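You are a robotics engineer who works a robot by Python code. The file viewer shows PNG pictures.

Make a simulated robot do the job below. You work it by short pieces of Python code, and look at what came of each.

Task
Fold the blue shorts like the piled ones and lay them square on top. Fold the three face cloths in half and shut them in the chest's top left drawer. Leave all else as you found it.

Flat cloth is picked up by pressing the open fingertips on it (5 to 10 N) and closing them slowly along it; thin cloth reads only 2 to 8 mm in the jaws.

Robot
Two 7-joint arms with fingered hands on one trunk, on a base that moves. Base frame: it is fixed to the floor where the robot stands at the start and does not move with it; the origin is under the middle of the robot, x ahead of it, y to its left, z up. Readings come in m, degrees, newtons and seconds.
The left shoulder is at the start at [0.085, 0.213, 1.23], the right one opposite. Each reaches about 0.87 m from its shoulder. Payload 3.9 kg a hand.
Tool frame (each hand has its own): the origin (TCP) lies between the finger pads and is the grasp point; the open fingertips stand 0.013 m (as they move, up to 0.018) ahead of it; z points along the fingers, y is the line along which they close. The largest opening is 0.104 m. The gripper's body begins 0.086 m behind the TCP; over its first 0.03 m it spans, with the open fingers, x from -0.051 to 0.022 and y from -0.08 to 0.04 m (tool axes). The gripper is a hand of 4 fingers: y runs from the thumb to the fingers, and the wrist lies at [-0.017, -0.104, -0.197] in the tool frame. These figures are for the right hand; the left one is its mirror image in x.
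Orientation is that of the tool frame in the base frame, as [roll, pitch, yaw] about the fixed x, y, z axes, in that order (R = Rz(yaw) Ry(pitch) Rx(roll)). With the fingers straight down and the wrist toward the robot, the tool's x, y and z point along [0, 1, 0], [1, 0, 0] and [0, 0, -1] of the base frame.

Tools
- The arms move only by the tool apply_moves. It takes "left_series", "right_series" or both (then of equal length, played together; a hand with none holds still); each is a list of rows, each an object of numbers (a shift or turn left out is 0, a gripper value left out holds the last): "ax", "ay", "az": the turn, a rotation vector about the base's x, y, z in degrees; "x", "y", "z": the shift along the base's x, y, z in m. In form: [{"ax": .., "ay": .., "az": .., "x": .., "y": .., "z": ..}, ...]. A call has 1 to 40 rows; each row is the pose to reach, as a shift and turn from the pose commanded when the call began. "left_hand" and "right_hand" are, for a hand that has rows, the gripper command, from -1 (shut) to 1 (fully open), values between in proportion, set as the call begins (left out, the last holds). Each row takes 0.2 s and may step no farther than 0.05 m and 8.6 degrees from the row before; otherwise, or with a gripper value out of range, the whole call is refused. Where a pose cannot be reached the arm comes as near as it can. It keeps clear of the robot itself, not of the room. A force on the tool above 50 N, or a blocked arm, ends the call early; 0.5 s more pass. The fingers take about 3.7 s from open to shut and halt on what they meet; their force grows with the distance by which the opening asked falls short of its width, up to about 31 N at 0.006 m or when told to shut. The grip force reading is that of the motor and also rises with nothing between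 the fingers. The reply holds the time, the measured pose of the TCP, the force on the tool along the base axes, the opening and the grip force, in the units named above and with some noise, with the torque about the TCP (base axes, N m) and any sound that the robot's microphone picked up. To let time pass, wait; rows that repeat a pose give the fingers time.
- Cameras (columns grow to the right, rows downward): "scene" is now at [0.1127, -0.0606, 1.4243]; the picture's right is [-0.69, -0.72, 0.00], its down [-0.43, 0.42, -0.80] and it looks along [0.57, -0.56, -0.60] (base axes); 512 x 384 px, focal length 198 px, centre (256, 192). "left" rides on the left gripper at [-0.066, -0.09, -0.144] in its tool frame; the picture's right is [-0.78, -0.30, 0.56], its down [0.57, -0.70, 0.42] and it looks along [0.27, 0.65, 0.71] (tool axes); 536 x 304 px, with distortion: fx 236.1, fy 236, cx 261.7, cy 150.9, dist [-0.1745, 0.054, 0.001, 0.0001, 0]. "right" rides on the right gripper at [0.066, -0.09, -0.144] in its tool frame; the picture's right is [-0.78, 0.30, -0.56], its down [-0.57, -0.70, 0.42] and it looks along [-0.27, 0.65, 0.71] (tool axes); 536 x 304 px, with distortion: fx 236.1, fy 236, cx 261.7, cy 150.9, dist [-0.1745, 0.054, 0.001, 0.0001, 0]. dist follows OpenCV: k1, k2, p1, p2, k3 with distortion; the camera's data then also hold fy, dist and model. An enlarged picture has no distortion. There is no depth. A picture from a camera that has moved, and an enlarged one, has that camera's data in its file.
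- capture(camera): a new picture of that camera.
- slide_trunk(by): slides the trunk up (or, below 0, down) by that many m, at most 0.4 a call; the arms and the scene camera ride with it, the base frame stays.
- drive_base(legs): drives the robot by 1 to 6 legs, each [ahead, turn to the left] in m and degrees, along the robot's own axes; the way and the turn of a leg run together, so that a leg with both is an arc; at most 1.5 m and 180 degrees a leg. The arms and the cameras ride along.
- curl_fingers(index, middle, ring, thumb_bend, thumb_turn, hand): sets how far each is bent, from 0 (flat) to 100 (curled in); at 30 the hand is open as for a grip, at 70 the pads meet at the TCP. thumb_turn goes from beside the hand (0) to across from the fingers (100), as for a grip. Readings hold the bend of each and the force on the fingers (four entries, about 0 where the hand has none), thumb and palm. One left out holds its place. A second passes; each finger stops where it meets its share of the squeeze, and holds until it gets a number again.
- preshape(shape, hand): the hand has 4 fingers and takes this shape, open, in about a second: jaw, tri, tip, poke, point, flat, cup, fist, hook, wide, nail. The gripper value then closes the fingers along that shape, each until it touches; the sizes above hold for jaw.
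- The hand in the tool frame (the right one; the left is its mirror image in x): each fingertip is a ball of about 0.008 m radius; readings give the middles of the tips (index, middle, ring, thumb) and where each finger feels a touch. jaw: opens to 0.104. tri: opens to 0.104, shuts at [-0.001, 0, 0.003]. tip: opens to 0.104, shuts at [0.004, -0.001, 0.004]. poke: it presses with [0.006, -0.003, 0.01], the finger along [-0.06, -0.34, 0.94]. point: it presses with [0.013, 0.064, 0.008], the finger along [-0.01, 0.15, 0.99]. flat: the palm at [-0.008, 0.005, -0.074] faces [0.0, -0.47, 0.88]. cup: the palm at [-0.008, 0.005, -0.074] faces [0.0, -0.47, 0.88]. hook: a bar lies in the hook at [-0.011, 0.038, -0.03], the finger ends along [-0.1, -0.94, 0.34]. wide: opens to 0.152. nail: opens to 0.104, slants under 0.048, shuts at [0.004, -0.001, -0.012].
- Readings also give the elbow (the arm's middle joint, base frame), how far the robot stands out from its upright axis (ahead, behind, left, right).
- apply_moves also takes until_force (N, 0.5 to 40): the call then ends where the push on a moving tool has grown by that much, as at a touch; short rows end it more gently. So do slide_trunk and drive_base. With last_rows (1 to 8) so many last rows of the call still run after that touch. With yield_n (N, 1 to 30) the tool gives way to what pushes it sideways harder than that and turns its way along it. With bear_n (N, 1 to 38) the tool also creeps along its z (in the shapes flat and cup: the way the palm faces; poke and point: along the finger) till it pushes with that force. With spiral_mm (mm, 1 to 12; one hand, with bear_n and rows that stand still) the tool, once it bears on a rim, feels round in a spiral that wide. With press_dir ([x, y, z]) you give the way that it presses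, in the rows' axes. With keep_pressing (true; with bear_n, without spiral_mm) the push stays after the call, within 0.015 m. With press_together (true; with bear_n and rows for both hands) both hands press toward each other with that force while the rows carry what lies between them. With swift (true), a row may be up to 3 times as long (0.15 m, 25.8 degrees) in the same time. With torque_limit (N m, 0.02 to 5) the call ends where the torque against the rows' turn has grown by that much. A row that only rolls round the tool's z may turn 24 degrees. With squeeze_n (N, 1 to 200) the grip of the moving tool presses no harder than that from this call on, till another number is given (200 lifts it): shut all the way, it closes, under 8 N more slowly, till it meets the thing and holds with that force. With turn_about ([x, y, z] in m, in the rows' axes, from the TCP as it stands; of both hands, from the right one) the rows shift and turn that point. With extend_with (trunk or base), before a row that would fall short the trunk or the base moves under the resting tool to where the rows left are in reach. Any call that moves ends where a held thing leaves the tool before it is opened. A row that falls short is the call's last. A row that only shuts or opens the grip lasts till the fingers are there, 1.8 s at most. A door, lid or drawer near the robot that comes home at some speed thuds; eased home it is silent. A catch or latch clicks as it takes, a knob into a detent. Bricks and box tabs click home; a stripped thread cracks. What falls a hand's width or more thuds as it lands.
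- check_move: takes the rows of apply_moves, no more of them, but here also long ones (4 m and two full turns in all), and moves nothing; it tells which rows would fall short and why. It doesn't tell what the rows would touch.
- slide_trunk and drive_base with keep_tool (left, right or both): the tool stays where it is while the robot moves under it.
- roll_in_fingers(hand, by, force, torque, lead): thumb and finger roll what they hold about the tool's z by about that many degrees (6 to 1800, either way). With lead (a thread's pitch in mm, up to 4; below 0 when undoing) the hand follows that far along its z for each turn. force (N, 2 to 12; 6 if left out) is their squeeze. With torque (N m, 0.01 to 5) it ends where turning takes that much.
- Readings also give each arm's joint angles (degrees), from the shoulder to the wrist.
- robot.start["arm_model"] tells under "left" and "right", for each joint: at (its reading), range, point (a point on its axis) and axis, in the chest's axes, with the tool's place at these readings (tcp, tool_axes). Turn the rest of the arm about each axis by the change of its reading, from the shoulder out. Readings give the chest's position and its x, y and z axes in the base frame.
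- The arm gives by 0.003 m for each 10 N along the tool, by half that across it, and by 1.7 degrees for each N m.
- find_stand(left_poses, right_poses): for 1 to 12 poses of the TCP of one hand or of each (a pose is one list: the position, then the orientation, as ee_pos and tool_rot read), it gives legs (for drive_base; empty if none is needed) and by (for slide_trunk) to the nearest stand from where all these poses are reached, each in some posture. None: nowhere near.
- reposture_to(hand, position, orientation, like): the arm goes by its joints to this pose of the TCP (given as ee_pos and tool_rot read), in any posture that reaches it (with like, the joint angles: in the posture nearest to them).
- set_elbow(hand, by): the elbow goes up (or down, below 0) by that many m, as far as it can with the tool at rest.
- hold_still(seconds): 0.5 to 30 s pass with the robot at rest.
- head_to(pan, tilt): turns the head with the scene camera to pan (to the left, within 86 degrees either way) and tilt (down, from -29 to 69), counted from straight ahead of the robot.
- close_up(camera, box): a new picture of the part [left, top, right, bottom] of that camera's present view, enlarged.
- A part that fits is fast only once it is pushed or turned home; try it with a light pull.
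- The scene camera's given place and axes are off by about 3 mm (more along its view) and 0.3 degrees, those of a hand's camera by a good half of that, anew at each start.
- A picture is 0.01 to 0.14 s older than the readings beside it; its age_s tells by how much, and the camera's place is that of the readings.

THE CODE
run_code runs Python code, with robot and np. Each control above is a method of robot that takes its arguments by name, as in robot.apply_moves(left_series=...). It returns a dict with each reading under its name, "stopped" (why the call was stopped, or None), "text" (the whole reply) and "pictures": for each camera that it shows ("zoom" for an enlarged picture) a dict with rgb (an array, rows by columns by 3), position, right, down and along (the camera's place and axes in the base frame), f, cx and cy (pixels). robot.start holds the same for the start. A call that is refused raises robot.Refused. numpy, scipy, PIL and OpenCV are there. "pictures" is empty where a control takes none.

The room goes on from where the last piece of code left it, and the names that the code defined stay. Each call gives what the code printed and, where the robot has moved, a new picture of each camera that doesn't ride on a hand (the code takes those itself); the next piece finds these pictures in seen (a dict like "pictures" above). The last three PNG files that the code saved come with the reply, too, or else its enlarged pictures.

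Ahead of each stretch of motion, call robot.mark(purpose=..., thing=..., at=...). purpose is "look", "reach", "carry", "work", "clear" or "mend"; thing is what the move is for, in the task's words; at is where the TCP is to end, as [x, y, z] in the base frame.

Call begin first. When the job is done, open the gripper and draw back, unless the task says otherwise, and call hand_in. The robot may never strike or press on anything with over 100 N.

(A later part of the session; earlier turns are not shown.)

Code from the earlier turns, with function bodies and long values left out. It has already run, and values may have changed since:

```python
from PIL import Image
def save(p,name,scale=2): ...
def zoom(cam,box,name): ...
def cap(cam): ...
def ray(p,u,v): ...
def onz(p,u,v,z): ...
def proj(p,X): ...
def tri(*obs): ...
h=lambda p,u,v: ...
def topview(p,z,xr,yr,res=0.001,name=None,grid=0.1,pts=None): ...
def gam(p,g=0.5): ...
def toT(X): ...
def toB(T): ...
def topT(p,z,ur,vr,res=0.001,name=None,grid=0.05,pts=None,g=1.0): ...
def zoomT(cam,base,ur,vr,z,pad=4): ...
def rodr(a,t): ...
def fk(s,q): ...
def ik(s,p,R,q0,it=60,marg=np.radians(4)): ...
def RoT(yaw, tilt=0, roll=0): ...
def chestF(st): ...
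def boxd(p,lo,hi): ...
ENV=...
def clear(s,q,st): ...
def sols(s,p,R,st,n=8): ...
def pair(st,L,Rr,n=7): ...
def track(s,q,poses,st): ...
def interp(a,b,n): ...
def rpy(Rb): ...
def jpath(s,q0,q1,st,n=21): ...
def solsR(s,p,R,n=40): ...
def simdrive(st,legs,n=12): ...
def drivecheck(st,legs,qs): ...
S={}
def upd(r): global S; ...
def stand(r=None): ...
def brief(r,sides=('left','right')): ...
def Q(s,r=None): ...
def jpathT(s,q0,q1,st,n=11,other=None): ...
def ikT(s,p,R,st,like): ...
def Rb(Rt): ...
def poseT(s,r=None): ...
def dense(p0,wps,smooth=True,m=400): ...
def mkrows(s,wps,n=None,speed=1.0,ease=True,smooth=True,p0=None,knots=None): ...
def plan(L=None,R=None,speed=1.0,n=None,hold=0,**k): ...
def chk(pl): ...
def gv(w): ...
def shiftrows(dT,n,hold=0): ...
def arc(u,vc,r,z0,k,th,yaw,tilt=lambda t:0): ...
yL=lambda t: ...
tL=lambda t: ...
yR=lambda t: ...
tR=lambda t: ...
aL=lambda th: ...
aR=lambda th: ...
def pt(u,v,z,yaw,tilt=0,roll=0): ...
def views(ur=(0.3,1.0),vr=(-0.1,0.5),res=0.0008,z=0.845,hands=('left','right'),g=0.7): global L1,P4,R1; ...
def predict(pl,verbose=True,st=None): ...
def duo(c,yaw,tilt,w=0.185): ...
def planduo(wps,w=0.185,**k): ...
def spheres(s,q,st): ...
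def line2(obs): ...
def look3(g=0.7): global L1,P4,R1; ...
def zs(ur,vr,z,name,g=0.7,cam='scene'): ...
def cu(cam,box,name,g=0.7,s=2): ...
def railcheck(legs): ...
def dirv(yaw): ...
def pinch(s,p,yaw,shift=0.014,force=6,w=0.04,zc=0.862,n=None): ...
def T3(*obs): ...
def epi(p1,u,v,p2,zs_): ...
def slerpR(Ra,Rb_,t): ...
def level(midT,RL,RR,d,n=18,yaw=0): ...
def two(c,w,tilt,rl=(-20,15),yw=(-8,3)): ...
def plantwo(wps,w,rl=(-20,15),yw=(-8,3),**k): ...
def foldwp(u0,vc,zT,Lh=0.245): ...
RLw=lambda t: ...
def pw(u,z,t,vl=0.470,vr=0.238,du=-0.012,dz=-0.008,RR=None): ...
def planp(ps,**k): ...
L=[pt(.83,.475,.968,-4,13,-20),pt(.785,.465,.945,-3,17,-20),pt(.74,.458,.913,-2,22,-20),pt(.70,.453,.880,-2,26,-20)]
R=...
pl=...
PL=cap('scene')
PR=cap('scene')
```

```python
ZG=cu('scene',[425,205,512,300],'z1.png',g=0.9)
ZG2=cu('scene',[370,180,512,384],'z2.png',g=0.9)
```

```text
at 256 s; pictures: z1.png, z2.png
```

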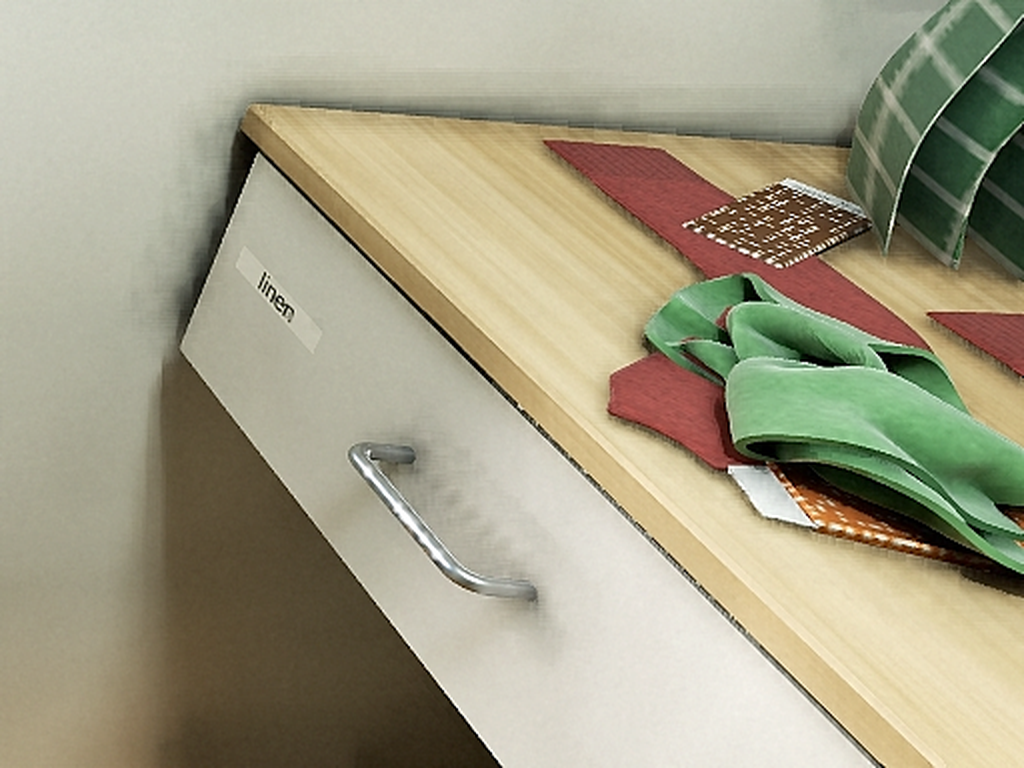

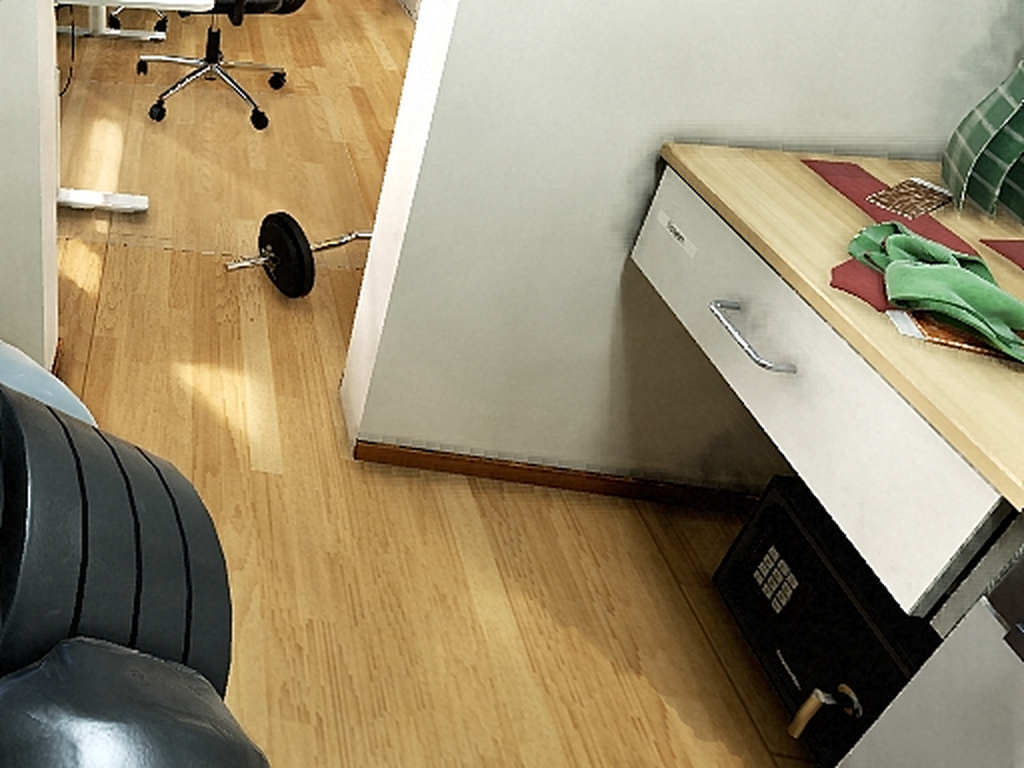

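```python
print('skirt',toT(onz(*h(PR,669,603),0)),toT(onz(*h(PR,872,632),0)))
vw=toT(onz(*h(PR,669,603),0))[1]
def onv(p,u,v,vv):
    o,d=ray(*h(p,u,v));o=toT(o);d=toT(d);return o+d*(vv-o[1])/d[1]
def onu(p,u,v,uu):
    o,d=ray(*h(p,u,v));o=toT(o);d=toT(d);return o+d*(uu-o[0])/d[0]
cc=onv(PR,836,437,vw);print('counter corner',cc)
for n,a in dict(edge=(1024,613),g1=(930,490),g2=(1024,550),g3=(950,522),g4=(1000,497)).items():print(n,toT(onz(*h(PR,*a),cc[2])))
print('grey box',onu(PR,1005,668,cc[0]),onu(PR,935,768,cc[0]),'drawer end',onu(PR,1012,625,cc[0]))
print('chest right',toT(onz(*h(PR,464,303),1.23)),'chest FL',toT(onz(*h(PR,278,460),1.23)))
print('fuse box',onv(PL,343,177,0.92),onv(PL,611,373,0.92),'rail',onv(PL,400,472,0.94))
```

```text
skirt [-0.2956 -0.9166 -0.    ] [-1.0461 -0.9128  0.    ]
counter corner [-0.6594 -0.9166  0.8438]
edge [-0.6581 -0.3282  0.8438]
g1 [-0.7528 -0.6792  0.8438]
g2 [-0.7985 -0.4931  0.8438]
g3 [-0.7111 -0.5604  0.8438]
g4 [-0.904  -0.6767  0.8438]
grey box [-0.6594 -0.3019  0.7279] [-0.6594 -0.2831  0.406 ] drawer end [-0.6594 -0.3314  0.8064]
chest right [ 0.5028 -0.8754  1.23  ] chest FL [ 0.5096 -0.0637  1.23  ]
fuse box [-0.0051  0.92    1.5337] [0.2906 0.92   1.3151] rail [0.0021 0.94   1.1511]
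at 256 s; pictures: none, as the robot has not moved
```

```python
legs=[[-0.17,0],[0,-78]]
end,cl=drivecheck(stand(),legs,{'left':Q('left'),'right':Q('right')});print(end,cl)
robot.mark(purpose="reach",thing="the green face cloth",at=toB([-0.78,-0.52,0.87]).tolist())
upd(robot.drive_base(legs=legs));brief(S)
PB=cap('scene');save(PB,'a.png')
```

```text
[ -0.063   0.356 -74.04    0.069] {'chest': 0.054, 'left': 0.225, 'back': 0.341, 'table': 0.114}
t 261.0 stopped None stand [ -0.064   0.356 -73.548   0.069]
left T [ 0.2293 -0.1252  1.0001] rot [167.8, 8.2, -3.9] F [-0.3, -0.4, 0.4] open 0.0368 grip 0.1 q [6.2, 27.6, -23.4, 127.5, 9.3, -72.9, 36.9] elb [0.3  0.33 1.01]
right T [-0.0218 -0.1922  1.0009] rot [179.9, 7.9, 113.0] F [-0.1, 0.2, 0.3] open 0.0288 grip 0.0 q [44.8, 52.6, -38.6, 102.9, 99.5, -78.9, -65.8] elb [-0.38 -0.02  1.17]
at 261 s; pictures: scene, a.png
```

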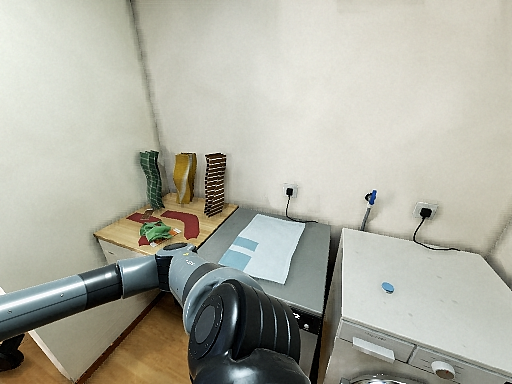

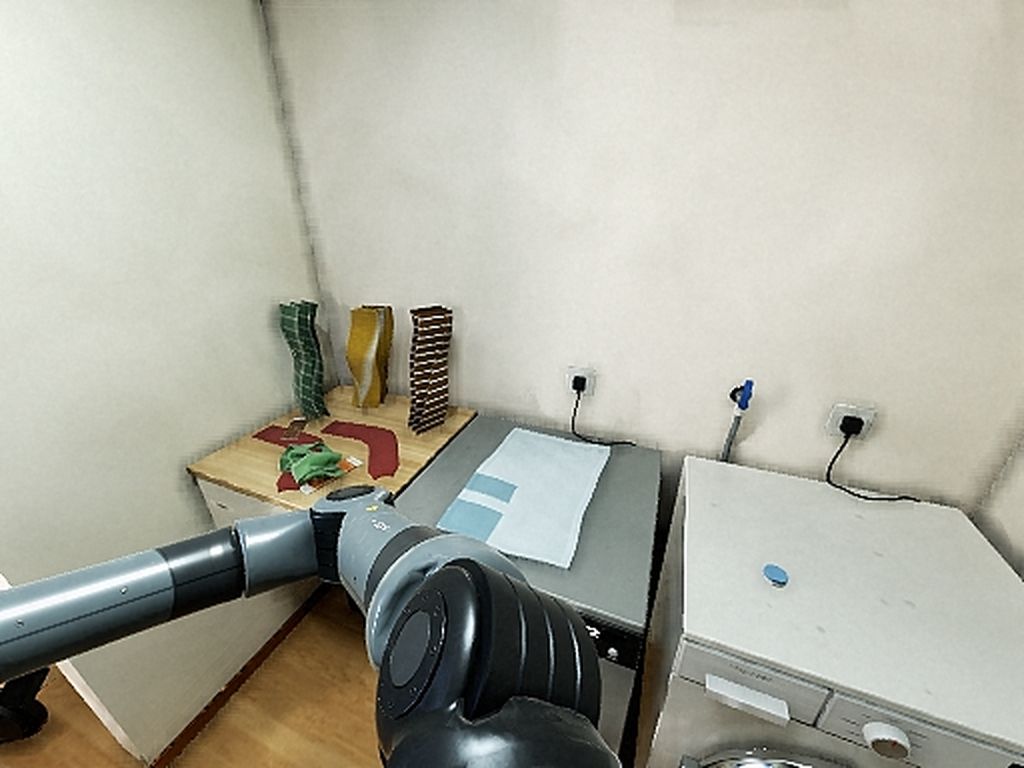

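```python
ZG=cu('scene',[115,195,215,260],'z1.png',g=0.9)
ZG2=cu('scene',[205,200,325,295],'z2.png',g=0.9)
ZG3=cu('scene',[125,140,240,230],'z3.png',g=0.9)
print([toT(onz(*h(PB,*a),0.85)).round(3) for a in ((515,428),(611,447),(568,568),(437,528))])
print('fronts',toT(onz(*h(PB,645,630),0.85)),toT(onz(*h(PB,680,637),0.85)))
```

```text
[array([-1.157, -0.12 ,  0.85 ]), array([-1.161,  0.183,  0.85 ]), array([-0.698,  0.171,  0.85 ]), array([-0.694, -0.127,  0.85 ])]
fronts [-0.6234  0.3239  0.85  ] [-0.6325  0.3794  0.85  ]
at 261 s; pictures: z1.png, z2.png, z3.png
```

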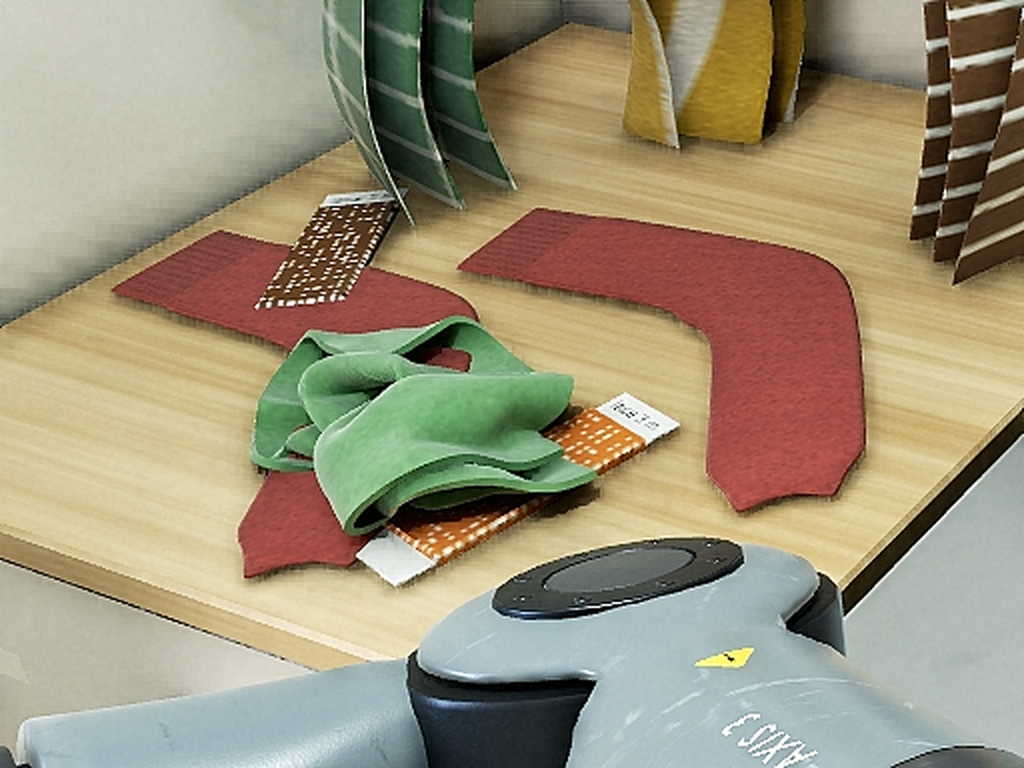

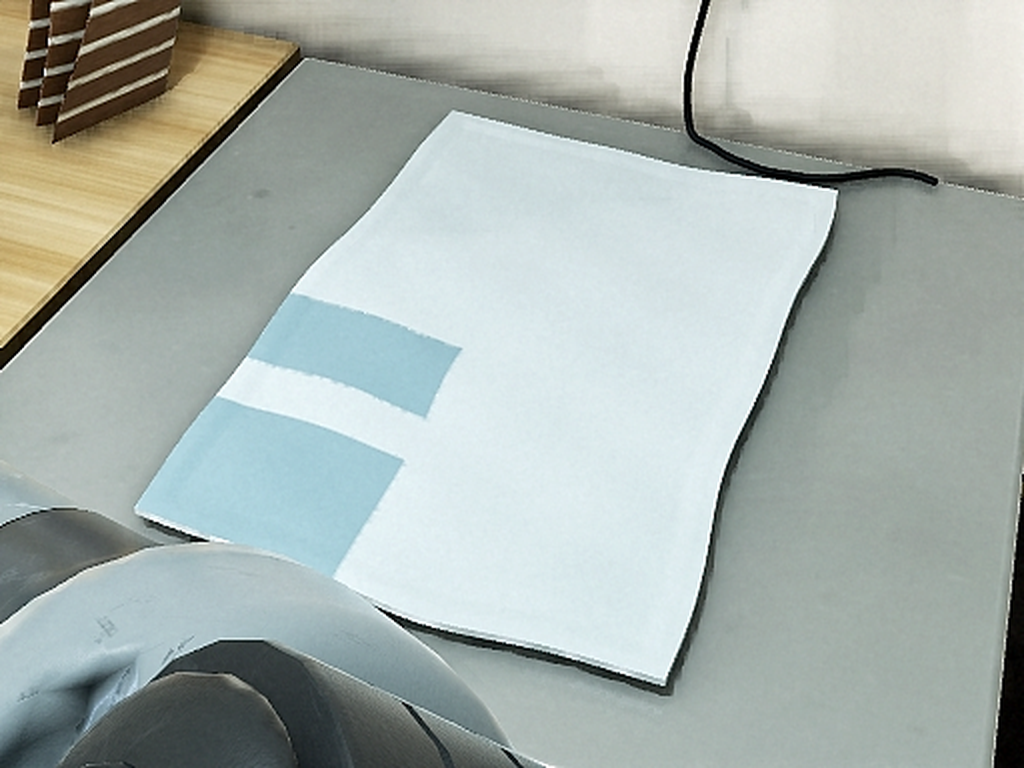

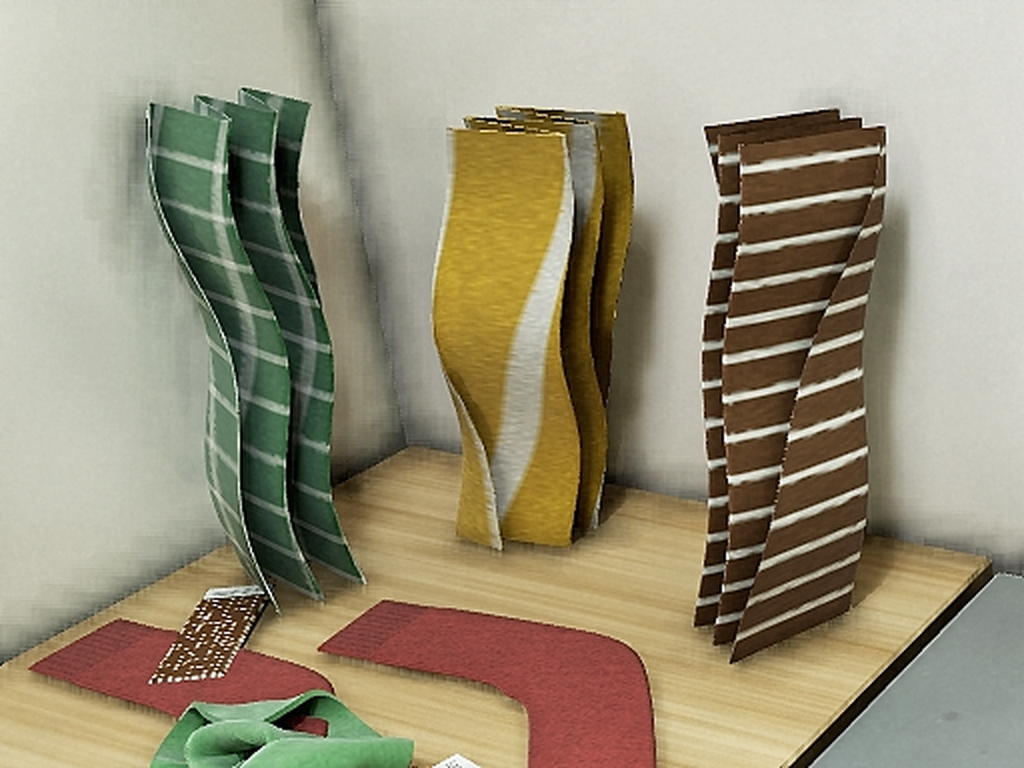

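```python
ENV['rear']=([-2,-1,0],[-0.60,1.0,0.87]);ENV['rwall']=([-2,-2,0],[-0.28,-0.915,3]);ENV['rwall2']=([0.42,-2,0],[2,-0.88,3]);ENV['towels']=([-1.3,-0.92,0],[-0.95,-0.33,1.15]);ENV['fuse']=([-0.02,0.9,1.29],[0.31,1.1,1.56]);ENV['rail']=([-0.7,0.92,1.12],[0.02,1.1,1.18])
def drivecheck(st,legs,qs=None):
    qs=qs or {s:Q(s) for s in ('left','right')}
    tr=simdrive(st,legs);best={}
    for s_ in tr:
        o,Rc=chestF(s_)
        for s in qs:
            c,p,r=clear(s,qs[s],s_);x,R,P,A=fk(s,qs[s])
            tips=np.array([x+R@np.array(a) for a in ([0.03,0.04,0.005],[-0.03,0.04,0.005],[0,-0.04,0.005])])@Rc.T+o
            for k in ENV:best[k]=round(float(min(best.get(k,9),c[k],boxd(tips,*ENV[k]).min()-0.01)),3)
        B=np.array([[a,b,0] for a,b in ((0.23,0.14),(0.23,-0.14),(0.17,0.21),(0.17,-0.21),(-0.24,0.15),(-0.24,-0.15),(-0.18,0.21),(-0.18,-0.21))])@Rc.T+[o[0],o[1],0.2]
        obs=[ENV[k] for k in ('rear','rwall','rwall2','chest','left')]+[([0.36,-0.05,0],[0.42,0.01,1]),([0.36,0.93,0],[0.42,1,1]),([0.48,0.33,0],[1,0.9,0.3])]
        best['base']=round(float(min(best.get('base',9),min(boxd(B,*b).min() for b in obs))),3)
    return np.round(tr[-1],3),best
legs=[[0,-20],[0.44,0],[0.27,-80]]
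end,cl=drivecheck(stand(),legs);print(end,cl)
if min(cl.values())>0.05:
    upd(robot.drive_base(legs=legs));brief(S)
    upd(robot.head_to(pan=15,tilt=45))
    look3(0.9)
```

```text
[  -0.262   -0.263 -173.548    0.069] {'chest': 0.188, 'back': 0.696, 'left': 0.602, 'table': 0.115, 'rear': 0.108, 'rwall': 0.143, 'rwall2': 0.409, 'towels': 0.112, 'fuse': 0.497, 'rail': 0.542, 'base': 0.094}
t 268.6 stopped None stand [ -0.261  -0.255 185.79    0.069]
left T [-0.7882 -0.4541  1.    ] rot [167.8, 8.2, -104.5] F [-0.4, 0.7, 0.2] open 0.0368 grip 0.0 q [6.2, 27.6, -23.4, 127.5, 9.4, -73.0, 36.8] elb [-0.36 -0.61  1.01]
right T [-0.8081 -0.1944  1.0008] rot [179.9, 7.9, 12.4] F [0.2, 0.0, 0.5] open 0.0288 grip 0.1 q [44.8, 52.6, -38.6, 102.9, 99.4, -79.0, -65.8] elb [-0.58  0.13  1.17]
['cut short: leg 3']
at 271 s; pictures: scene, l.png, r.png, a.png
```

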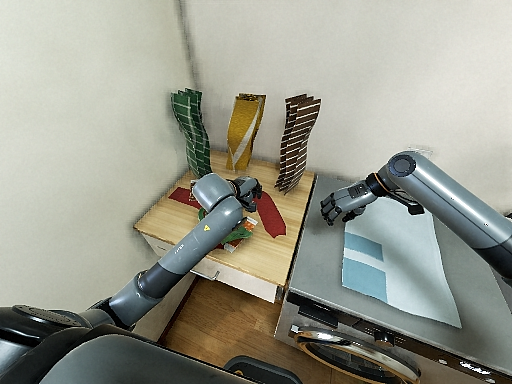

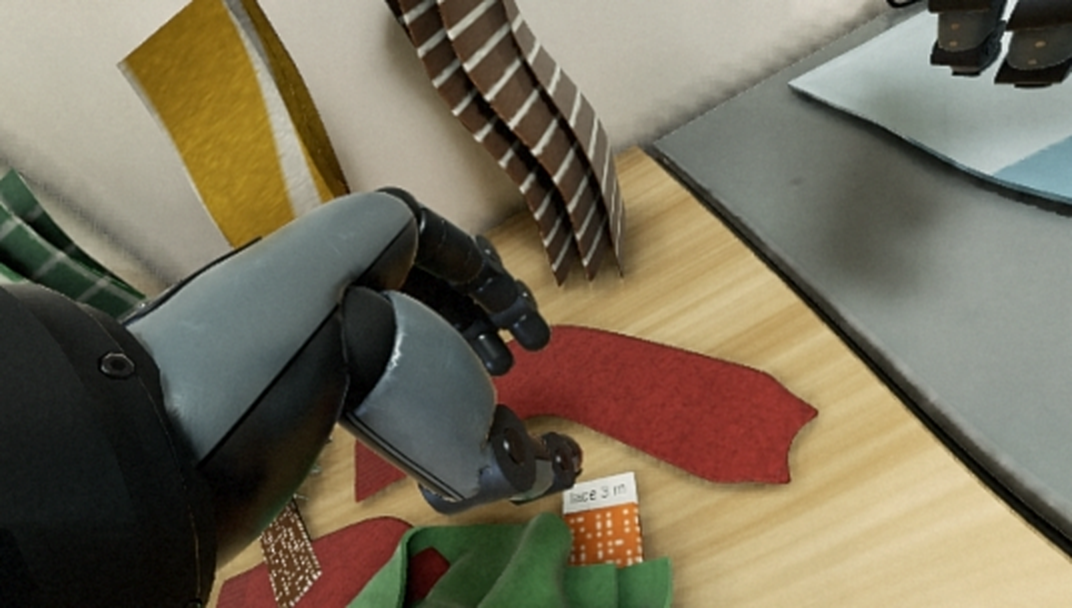

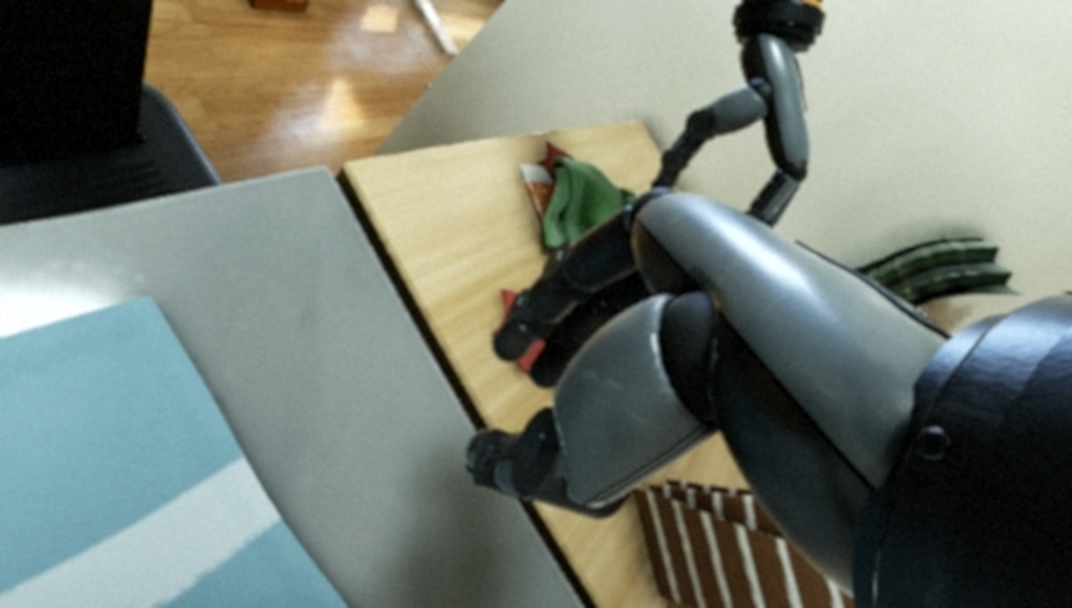

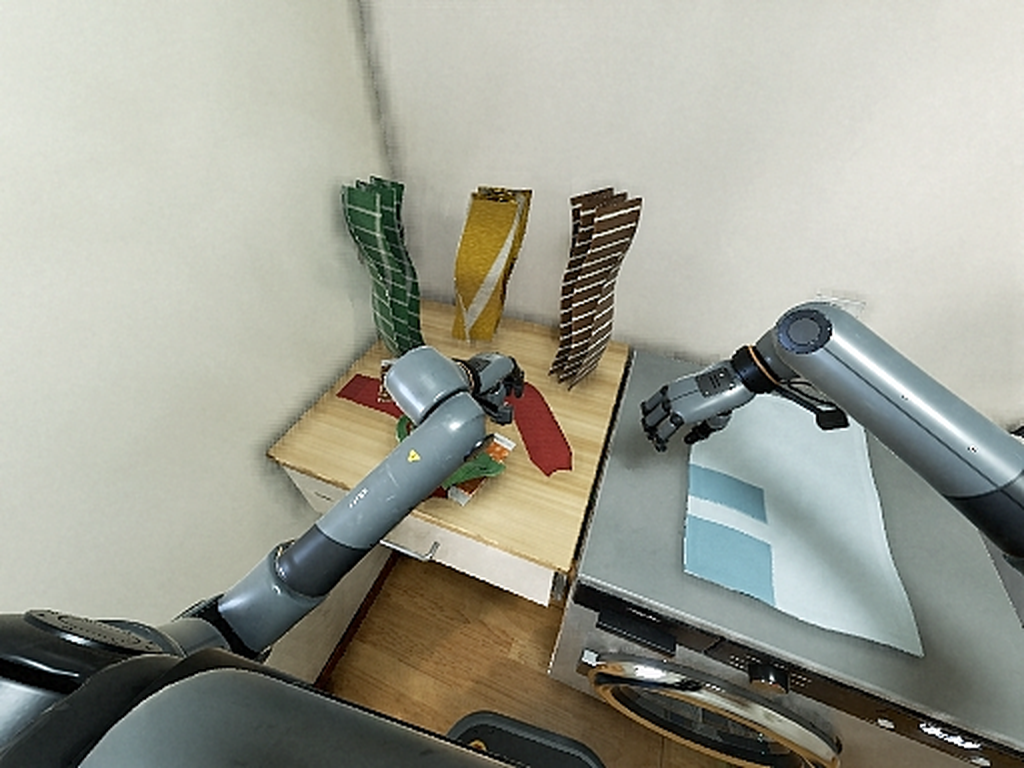

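```python
ZL=cu('left',[220,230,360,304],'z1.png',g=0.8)
ZR=cu('right',[245,62,335,135],'z2.png',g=0.8)
ZS=cu('scene',[210,210,270,256],'z3.png',g=0.8)
```

```text
at 271 s; pictures: z1.png, z2.png, z3.png
```

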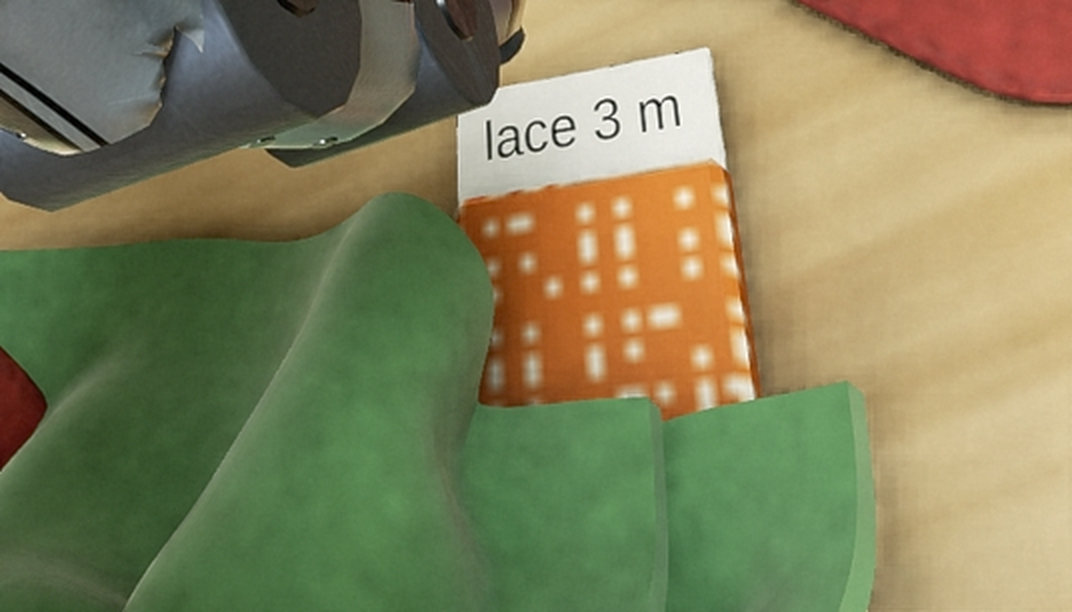

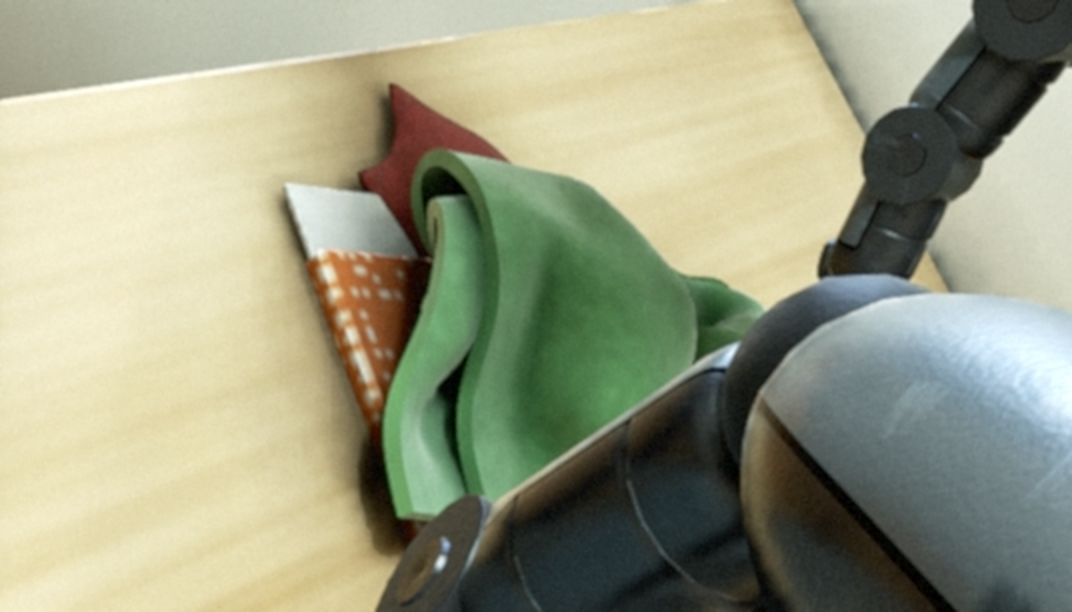

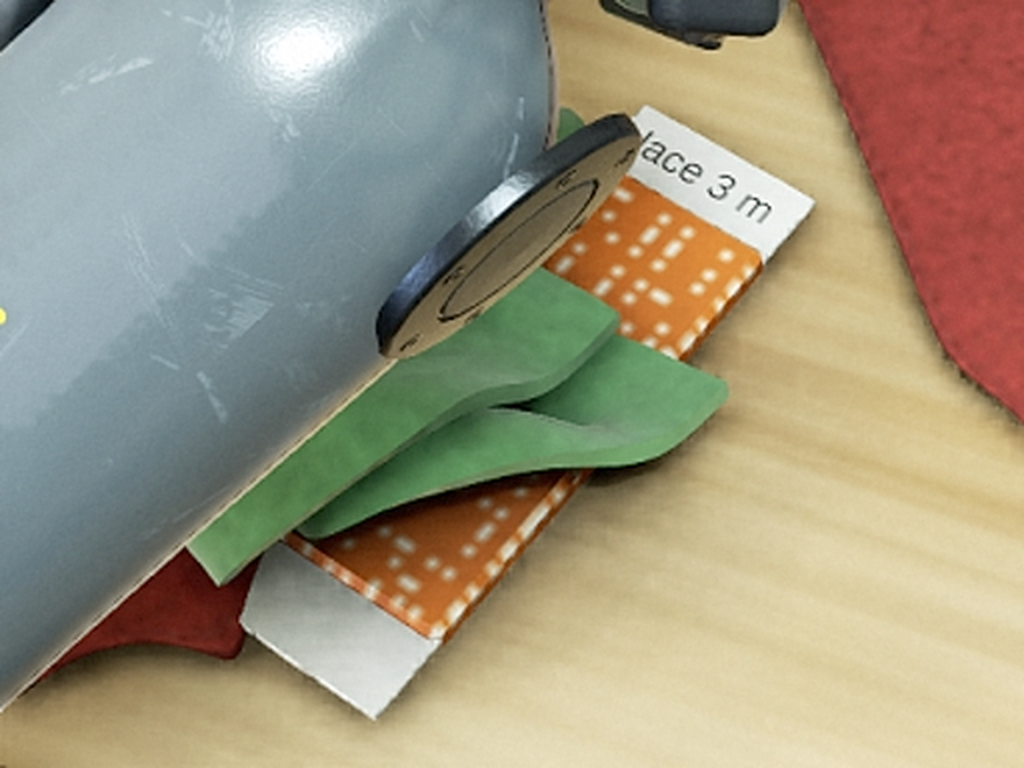

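```python
print('lower corner top',T3((ZL,848,382),(ZS,724,378),(ZR,412,517)))
print('upper corner top',T3((ZL,646,398),(ZS,618,310)))
print('card far R',T3((ZL,711,48),(ZS,815,198)),'card near R',T3((ZS,375,719),(ZR,287,184)),'card near L',T3((ZS,242,628),(ZR,378,194)))
print('lace far R',T3((ZL,716,162),(ZS,757,250)),'lace near R',T3((ZS,432,636),(ZR,312,258)))
print('outer loop',T3((ZS,222,585),(ZR,428,156)),'inner loop',T3((ZS,312,538),(ZR,434,200)))
print('sock toe',T3((ZS,236,657),(ZR,359,176)))
print('edge bulge');epi(ZS,645,460,ZR,np.arange(0.84,0.875,0.005))
print('far fold',T3((ZL,400,195),(ZS,570,110)))
topT(ZS,0.852,(-0.90,-0.68),(-0.62,-0.42),0.0003,'t1.png',grid=0.02)
```

```text
lower corner top (array([-0.756 , -0.4445,  0.8718]), [0.0041, 0.0042, 0.0058])
upper corner top (array([-0.761 , -0.4708,  0.8844]), [0.0029, 0.0029])
card far R (array([-0.8199, -0.4478,  0.8583]), [0.0035, 0.0035]) card near R (array([-0.6629, -0.48  ,  0.8611]), [0.0038, 0.0038]) card near L (array([-0.6712, -0.5144,  0.8618]), [0.0038, 0.0038])
lace far R (array([-0.7961, -0.4526,  0.8678]), [0.003, 0.003]) lace near R (array([-0.6834, -0.4768,  0.8599]), [0.0048, 0.0048])
outer loop (array([-0.6707, -0.5166,  0.8792]), [0.0034, 0.0034]) inner loop (array([-0.6843, -0.5026,  0.8831]), [0.0039, 0.0039])
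sock toe (array([-0.665 , -0.5126,  0.8607]), [0.0042, 0.0042])
edge bulge
[-0.754 -0.46   0.84 ] [374. 555.]
[-0.751 -0.459  0.845] [379. 538.]
[-0.748 -0.457  0.85 ] [384. 522.]
[-0.745 -0.456  0.855] [390. 505.]
[-0.742 -0.455  0.86 ] [395. 487.]
[-0.74  -0.453  0.865] [401. 469.]
[-0.737 -0.452  0.87 ] [406. 451.]
[-0.734 -0.451  0.875] [412. 433.]
far fold (array([-0.7838, -0.4884,  0.9188]), [0.0014, 0.0014])
at 271 s; pictures: t1.png
```

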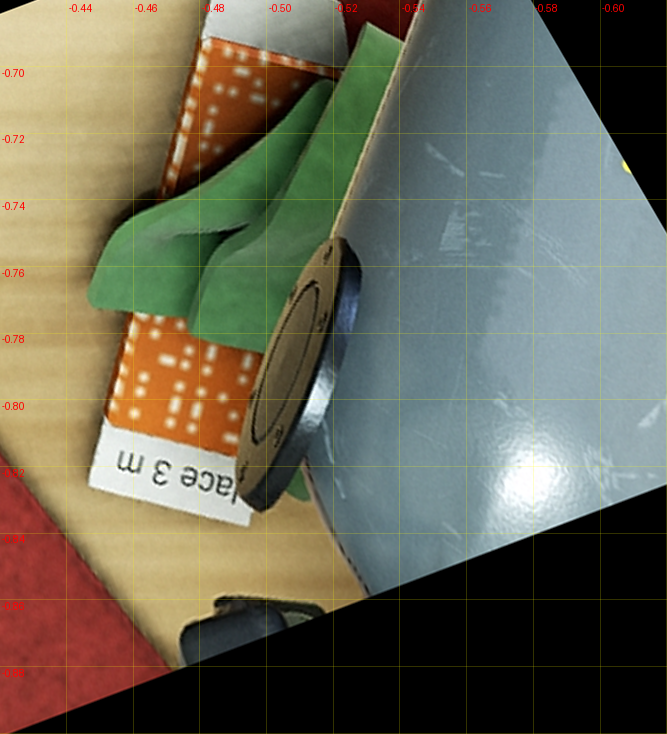

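```python
ENV['rear']=([-2,-1,0],[-0.62,1.0,0.858])
yg=-76;Rg=RoT(yg,42);dg=dirv(yg)
G=np.array([-0.745,-0.447,0])
pre=G-0.035*dg+[0,0,0.895]
pl=plan(L=[pt(-0.74,-0.66,1.06,178,12,-10)],R=[([-0.77,-0.31,0.97],RoT(-68,22,-3)),(pre,Rg)],n=12)
tr=predict(pl);chk(pl)
```

```text
left end q [ -5.  42.  16. 128.  54. -73.  11.] elb [-0.29 -0.69  1.06] err 0.0 {'chest': 0.737, 'back': 1.292, 'left': 1.401, 'table': 0.831, 'rear': 0.15, 'rwall': 0.151, 'rwall2': 0.678, 'towels': 0.119, 'fuse': 1.353, 'rail': 1.316, 'body': 0.108}
right end q [ 34.  19. -37.  75. 112. -61. -83.] elb [-0.55 -0.    1.05] err 0.0 {'chest': 0.81, 'back': 1.364, 'left': 0.82, 'table': 0.771, 'rear': 0.04, 'rwall': 0.477, 'rwall2': 1.087, 'towels': 0.114, 'fuse': 0.903, 'rail': 0.735, 'body': 0.115}
12 rows: every row is in reach
at 271 s; pictures: scene
```

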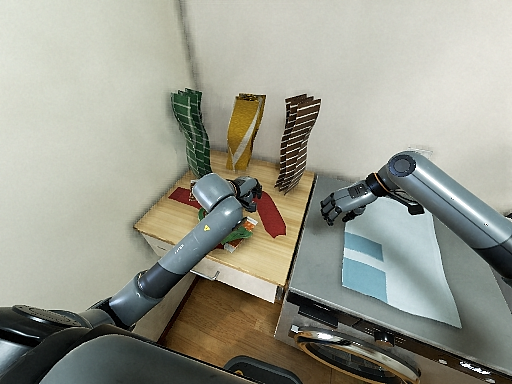

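```python
Rg=RoT(yg,38)
pl=plan(L=[pt(-0.74,-0.66,1.06,178,12,-10)],R=[([-0.77,-0.31,0.97],RoT(-68,20,-3)),(pre,Rg)],n=12)
if chk(pl):
    robot.mark(purpose="reach",thing="the green face cloth's corner",at=toB([-0.744,-0.455,0.87]).tolist())
    upd(robot.apply_moves(**pl,right_hand=gv(0.018)));brief(S)
    R1=cap('right');Image.fromarray(gam(R1,0.8)).resize((1072,608),Image.LANCZOS).save('r.png')
    ZR=cu('right',[170,140,320,260],'z2.png',g=0.8)
    ZS=cu('scene',[205,200,290,264],'z3.png',g=0.8)
    p,R_=poseT('right')
    for n,t in zip(('index','middle','ring','thumb'),S['right_fingertips']):
        X=p+R_@np.array(t);print(n,X.round(4),(proj(ZS,toB(X))[0]*2).round(),(proj(ZR,toB(X))[0]*2).round())
```

```text
12 rows: every row is in reach
t 273.8 stopped None stand [ -0.261  -0.255 185.79    0.069]
left T [-0.7403 -0.659   1.0603] rot [167.9, 9.9, -108.2] F [-0.5, 0.4, 0.2] open 0.0368 grip 0.1 q [-4.8, 42.1, 16.2, 128.3, 53.9, -73.2, 11.4] elb [-0.29 -0.68  1.06]
right T [-0.7537 -0.4129  0.895 ] rot [141.9, 0.1, -0.4] F [-1.4, 1.5, 1.4] open 0.0189 grip 0.0 q [34.5, 20.2, -39.2, 77.9, 108.3, -59.8, -78.2] elb [-0.55  0.    1.05]
["left joints allow a turn about the tool's z of: [200.0, -80.0]", "right joints allow a turn about the tool's z of: [40.0, -120.0]"]
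index [-0.7413 -0.4255  0.9022] [606. 404.] [588. 178.]
middle [-0.7605 -0.4311  0.9029] [611. 344.] [681. 236.]
ring [-0.7803 -0.4335  0.9052] [628. 284.] [778. 293.]
thumb [-0.7572 -0.4012  0.8819] [703. 424.] [570. 387.]
at 274 s; pictures: scene, r.png, z2.png, z3.png
```

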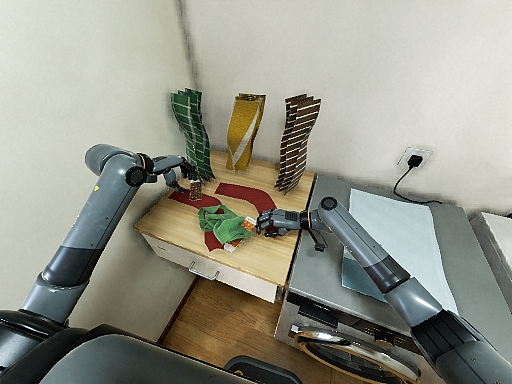

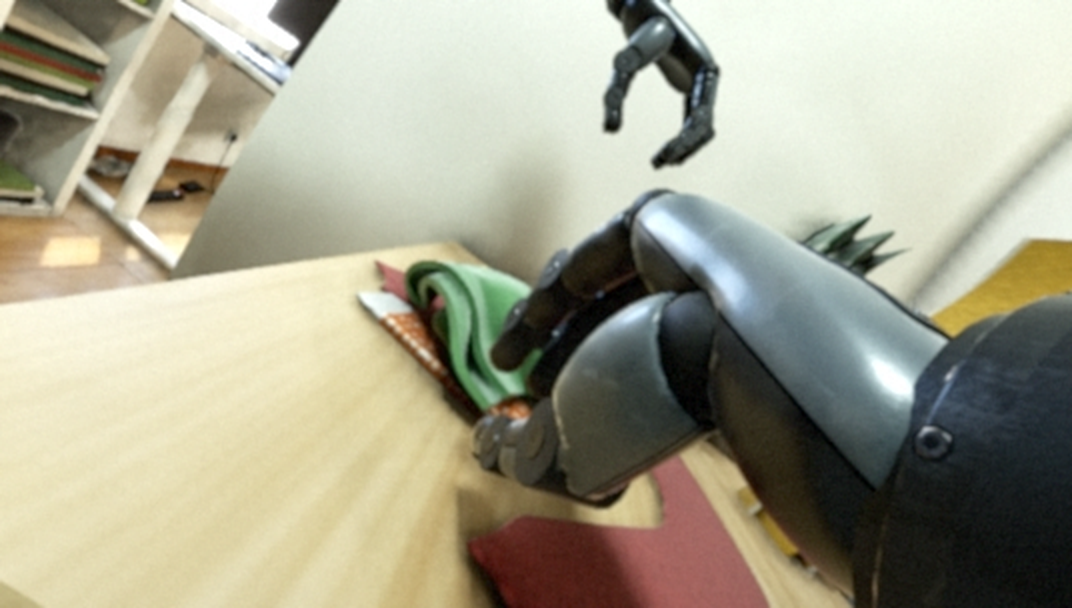

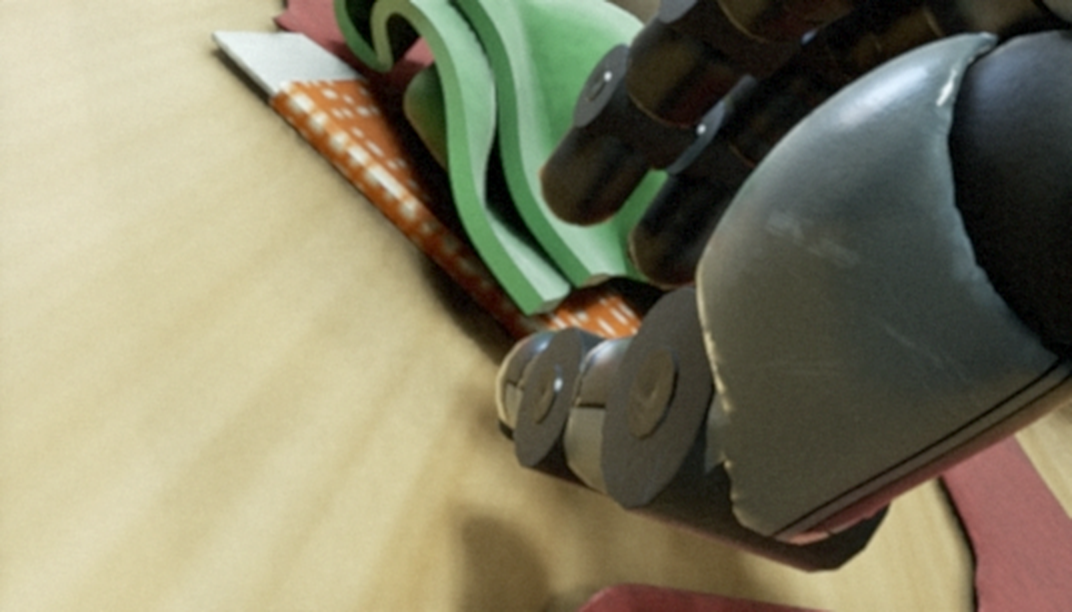

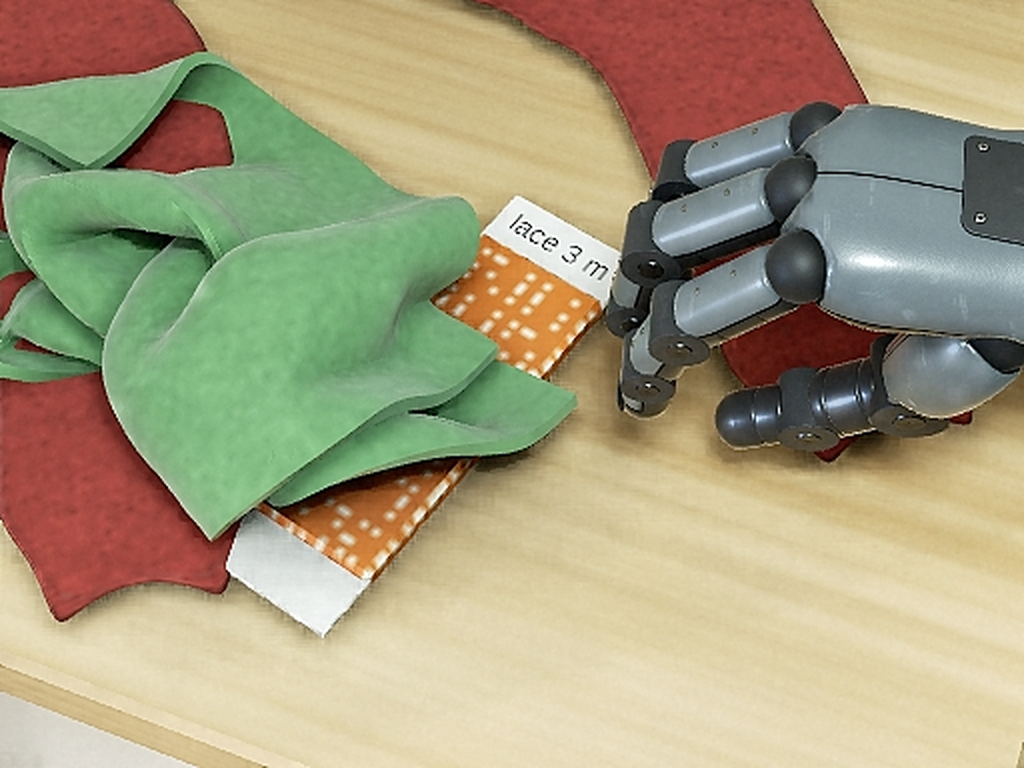

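```python
import inspect
brief(S)
```

```text
<lambda> (p, u, v)
t 273.8 stopped None stand [ -0.261  -0.255 185.79    0.069]
left T [-0.7403 -0.659   1.0603] rot [167.9, 9.9, -108.2] F [-0.5, 0.4, 0.2] open 0.0368 grip 0.1 q [-4.8, 42.1, 16.2, 128.3, 53.9, -73.2, 11.4] elb [-0.29 -0.68  1.06]
right T [-0.7537 -0.4129  0.895 ] rot [141.9, 0.1, -0.4] F [-1.4, 1.5, 1.4] open 0.0189 grip 0.0 q [34.5, 20.2, -39.2, 77.9, 108.3, -59.8, -78.2] elb [-0.55  0.    1.05]
["left joints allow a turn about the tool's z of: [200.0, -80.0]", "right joints allow a turn about the tool's z of: [40.0, -120.0]"]
at 274 s; pictures: none, as the robot has not moved
```

```python
ZS=zs((-0.82,-0.70),(-0.55,-0.36),0.87,'a.png')
pr=cap('right'); save(gam(pr['rgb'],0.7),'b.png') if False else None
ZR=zs((-0.80,-0.71),(-0.52,-0.38),0.87,'c.png',cam='right')
```

```text
at 274 s; pictures: a.png, c.png
```

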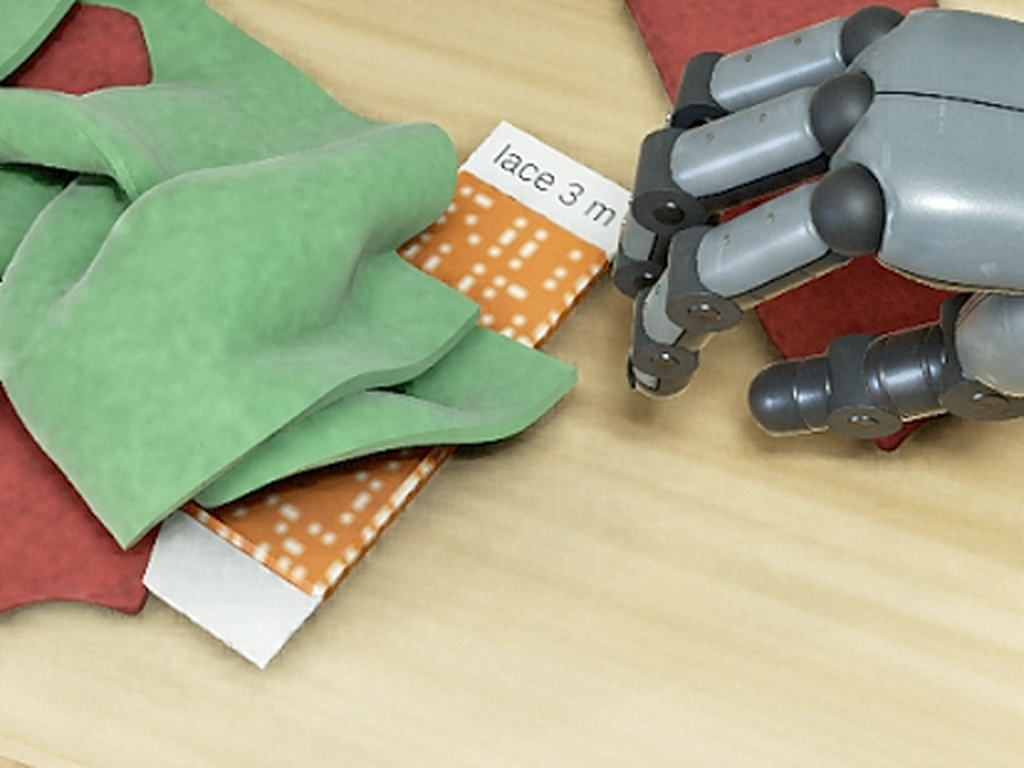

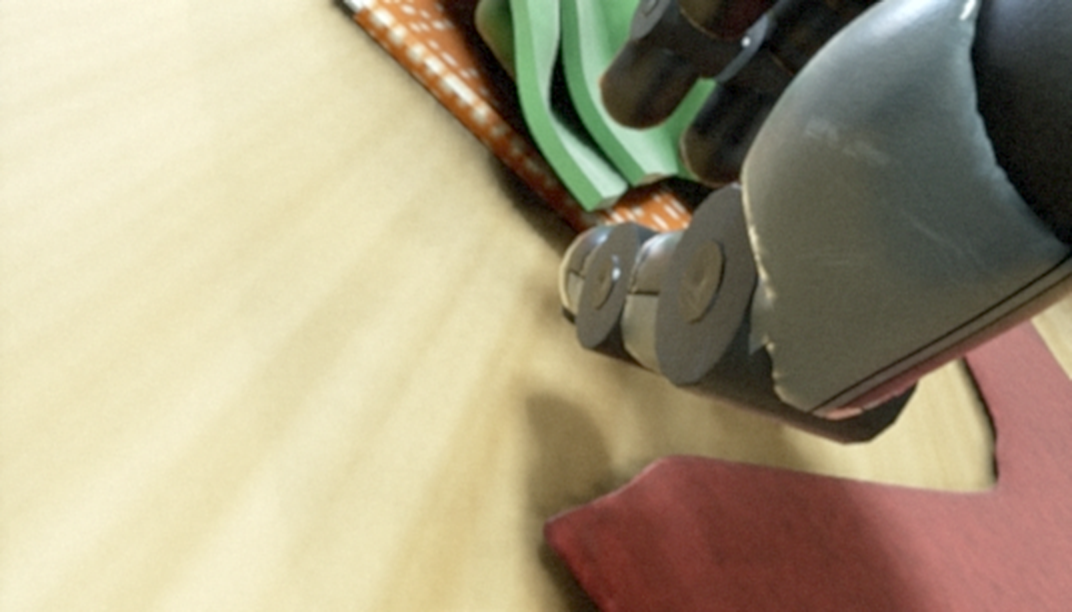

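```python
print('corner',T3((ZS,575,370),(ZR,622,190)))
print('corner b',T3((ZS,575,370),(ZR,600,200)))
print('upper',T3((ZS,478,308),(ZR,672,172)))
print('thumb',T3((ZS,780,398),(ZR,597,275)))
print('index',T3((ZS,662,365),(ZR,640,88)))
for k in S:
    if 'tip' in k or 'finger' in k: print(k,S[k])
p,R=poseT('right')
for a in ([0,-0.0175,0.003],[0.008,0.0175,0.004],[-0.011,0.0175,0.004]):
    X=toB(p+R@np.array(a));print(np.round(p+R@np.array(a),4),proj(ZS,X)*2,proj(ZR,X)*2)
for px in ((325,595),(605,255),(265,665),(450,450)):
    print(px,toT(onz(h(ZS,*px),0.858)) if True else 0)
```

```text
corner (array([-0.7532, -0.4403,  0.8791]), [0.0011, 0.0011])
corner b (array([-0.7528, -0.4406,  0.8756]), [0.0033, 0.0033])
upper (array([-0.7624, -0.4693,  0.8787]), [0.0004, 0.0004])
thumb (array([-0.7549, -0.3899,  0.8866]), [0.0042, 0.0042])
index (array([-0.7427, -0.4149,  0.9062]), [0.0031, 0.0031])
left_finger forces [0.0, 0.0, 0.0, 0.0, 0.0, 0.1]
left_fingertips [[-0.0093, 0.0253, 0.0039], [0.0107, 0.0267, 0.0041], [0.0313, 0.0257, 0.0003], [0.0005, -0.028, 0.0028]]
right_finger forces [0.0, 0.0, 0.0, 0.0, 0.1, 0.1]
right_fingertips [[0.009, 0.0164, 0.0037], [-0.011, 0.0175, 0.0037], [-0.0308, 0.0169, 0.0004], [-0.0006, -0.0177, 0.0028]]
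[-0.7566 -0.4013  0.8818] [[731.955  405.8681]] [[623.4325 273.3911]]
[-0.742  -0.4267  0.9026] [[609.4216 373.3829]] [[648.7497  84.712 ]]
[-0.7604 -0.4313  0.9027] [[619.2061 304.8224]] [[727.1297 139.1122]]
Traceback (most recent call last):
  File "code104", line 12, in <module>
    print(px,toT(onz(h(ZS,*px),0.858)) if True else 0)
                 ~~~^^^^^^^^^^^^^^^^^
TypeError: onz() missing 2 required positional arguments: 'v' and 'z'
at 274 s; pictures: none, as the robot has not moved
```

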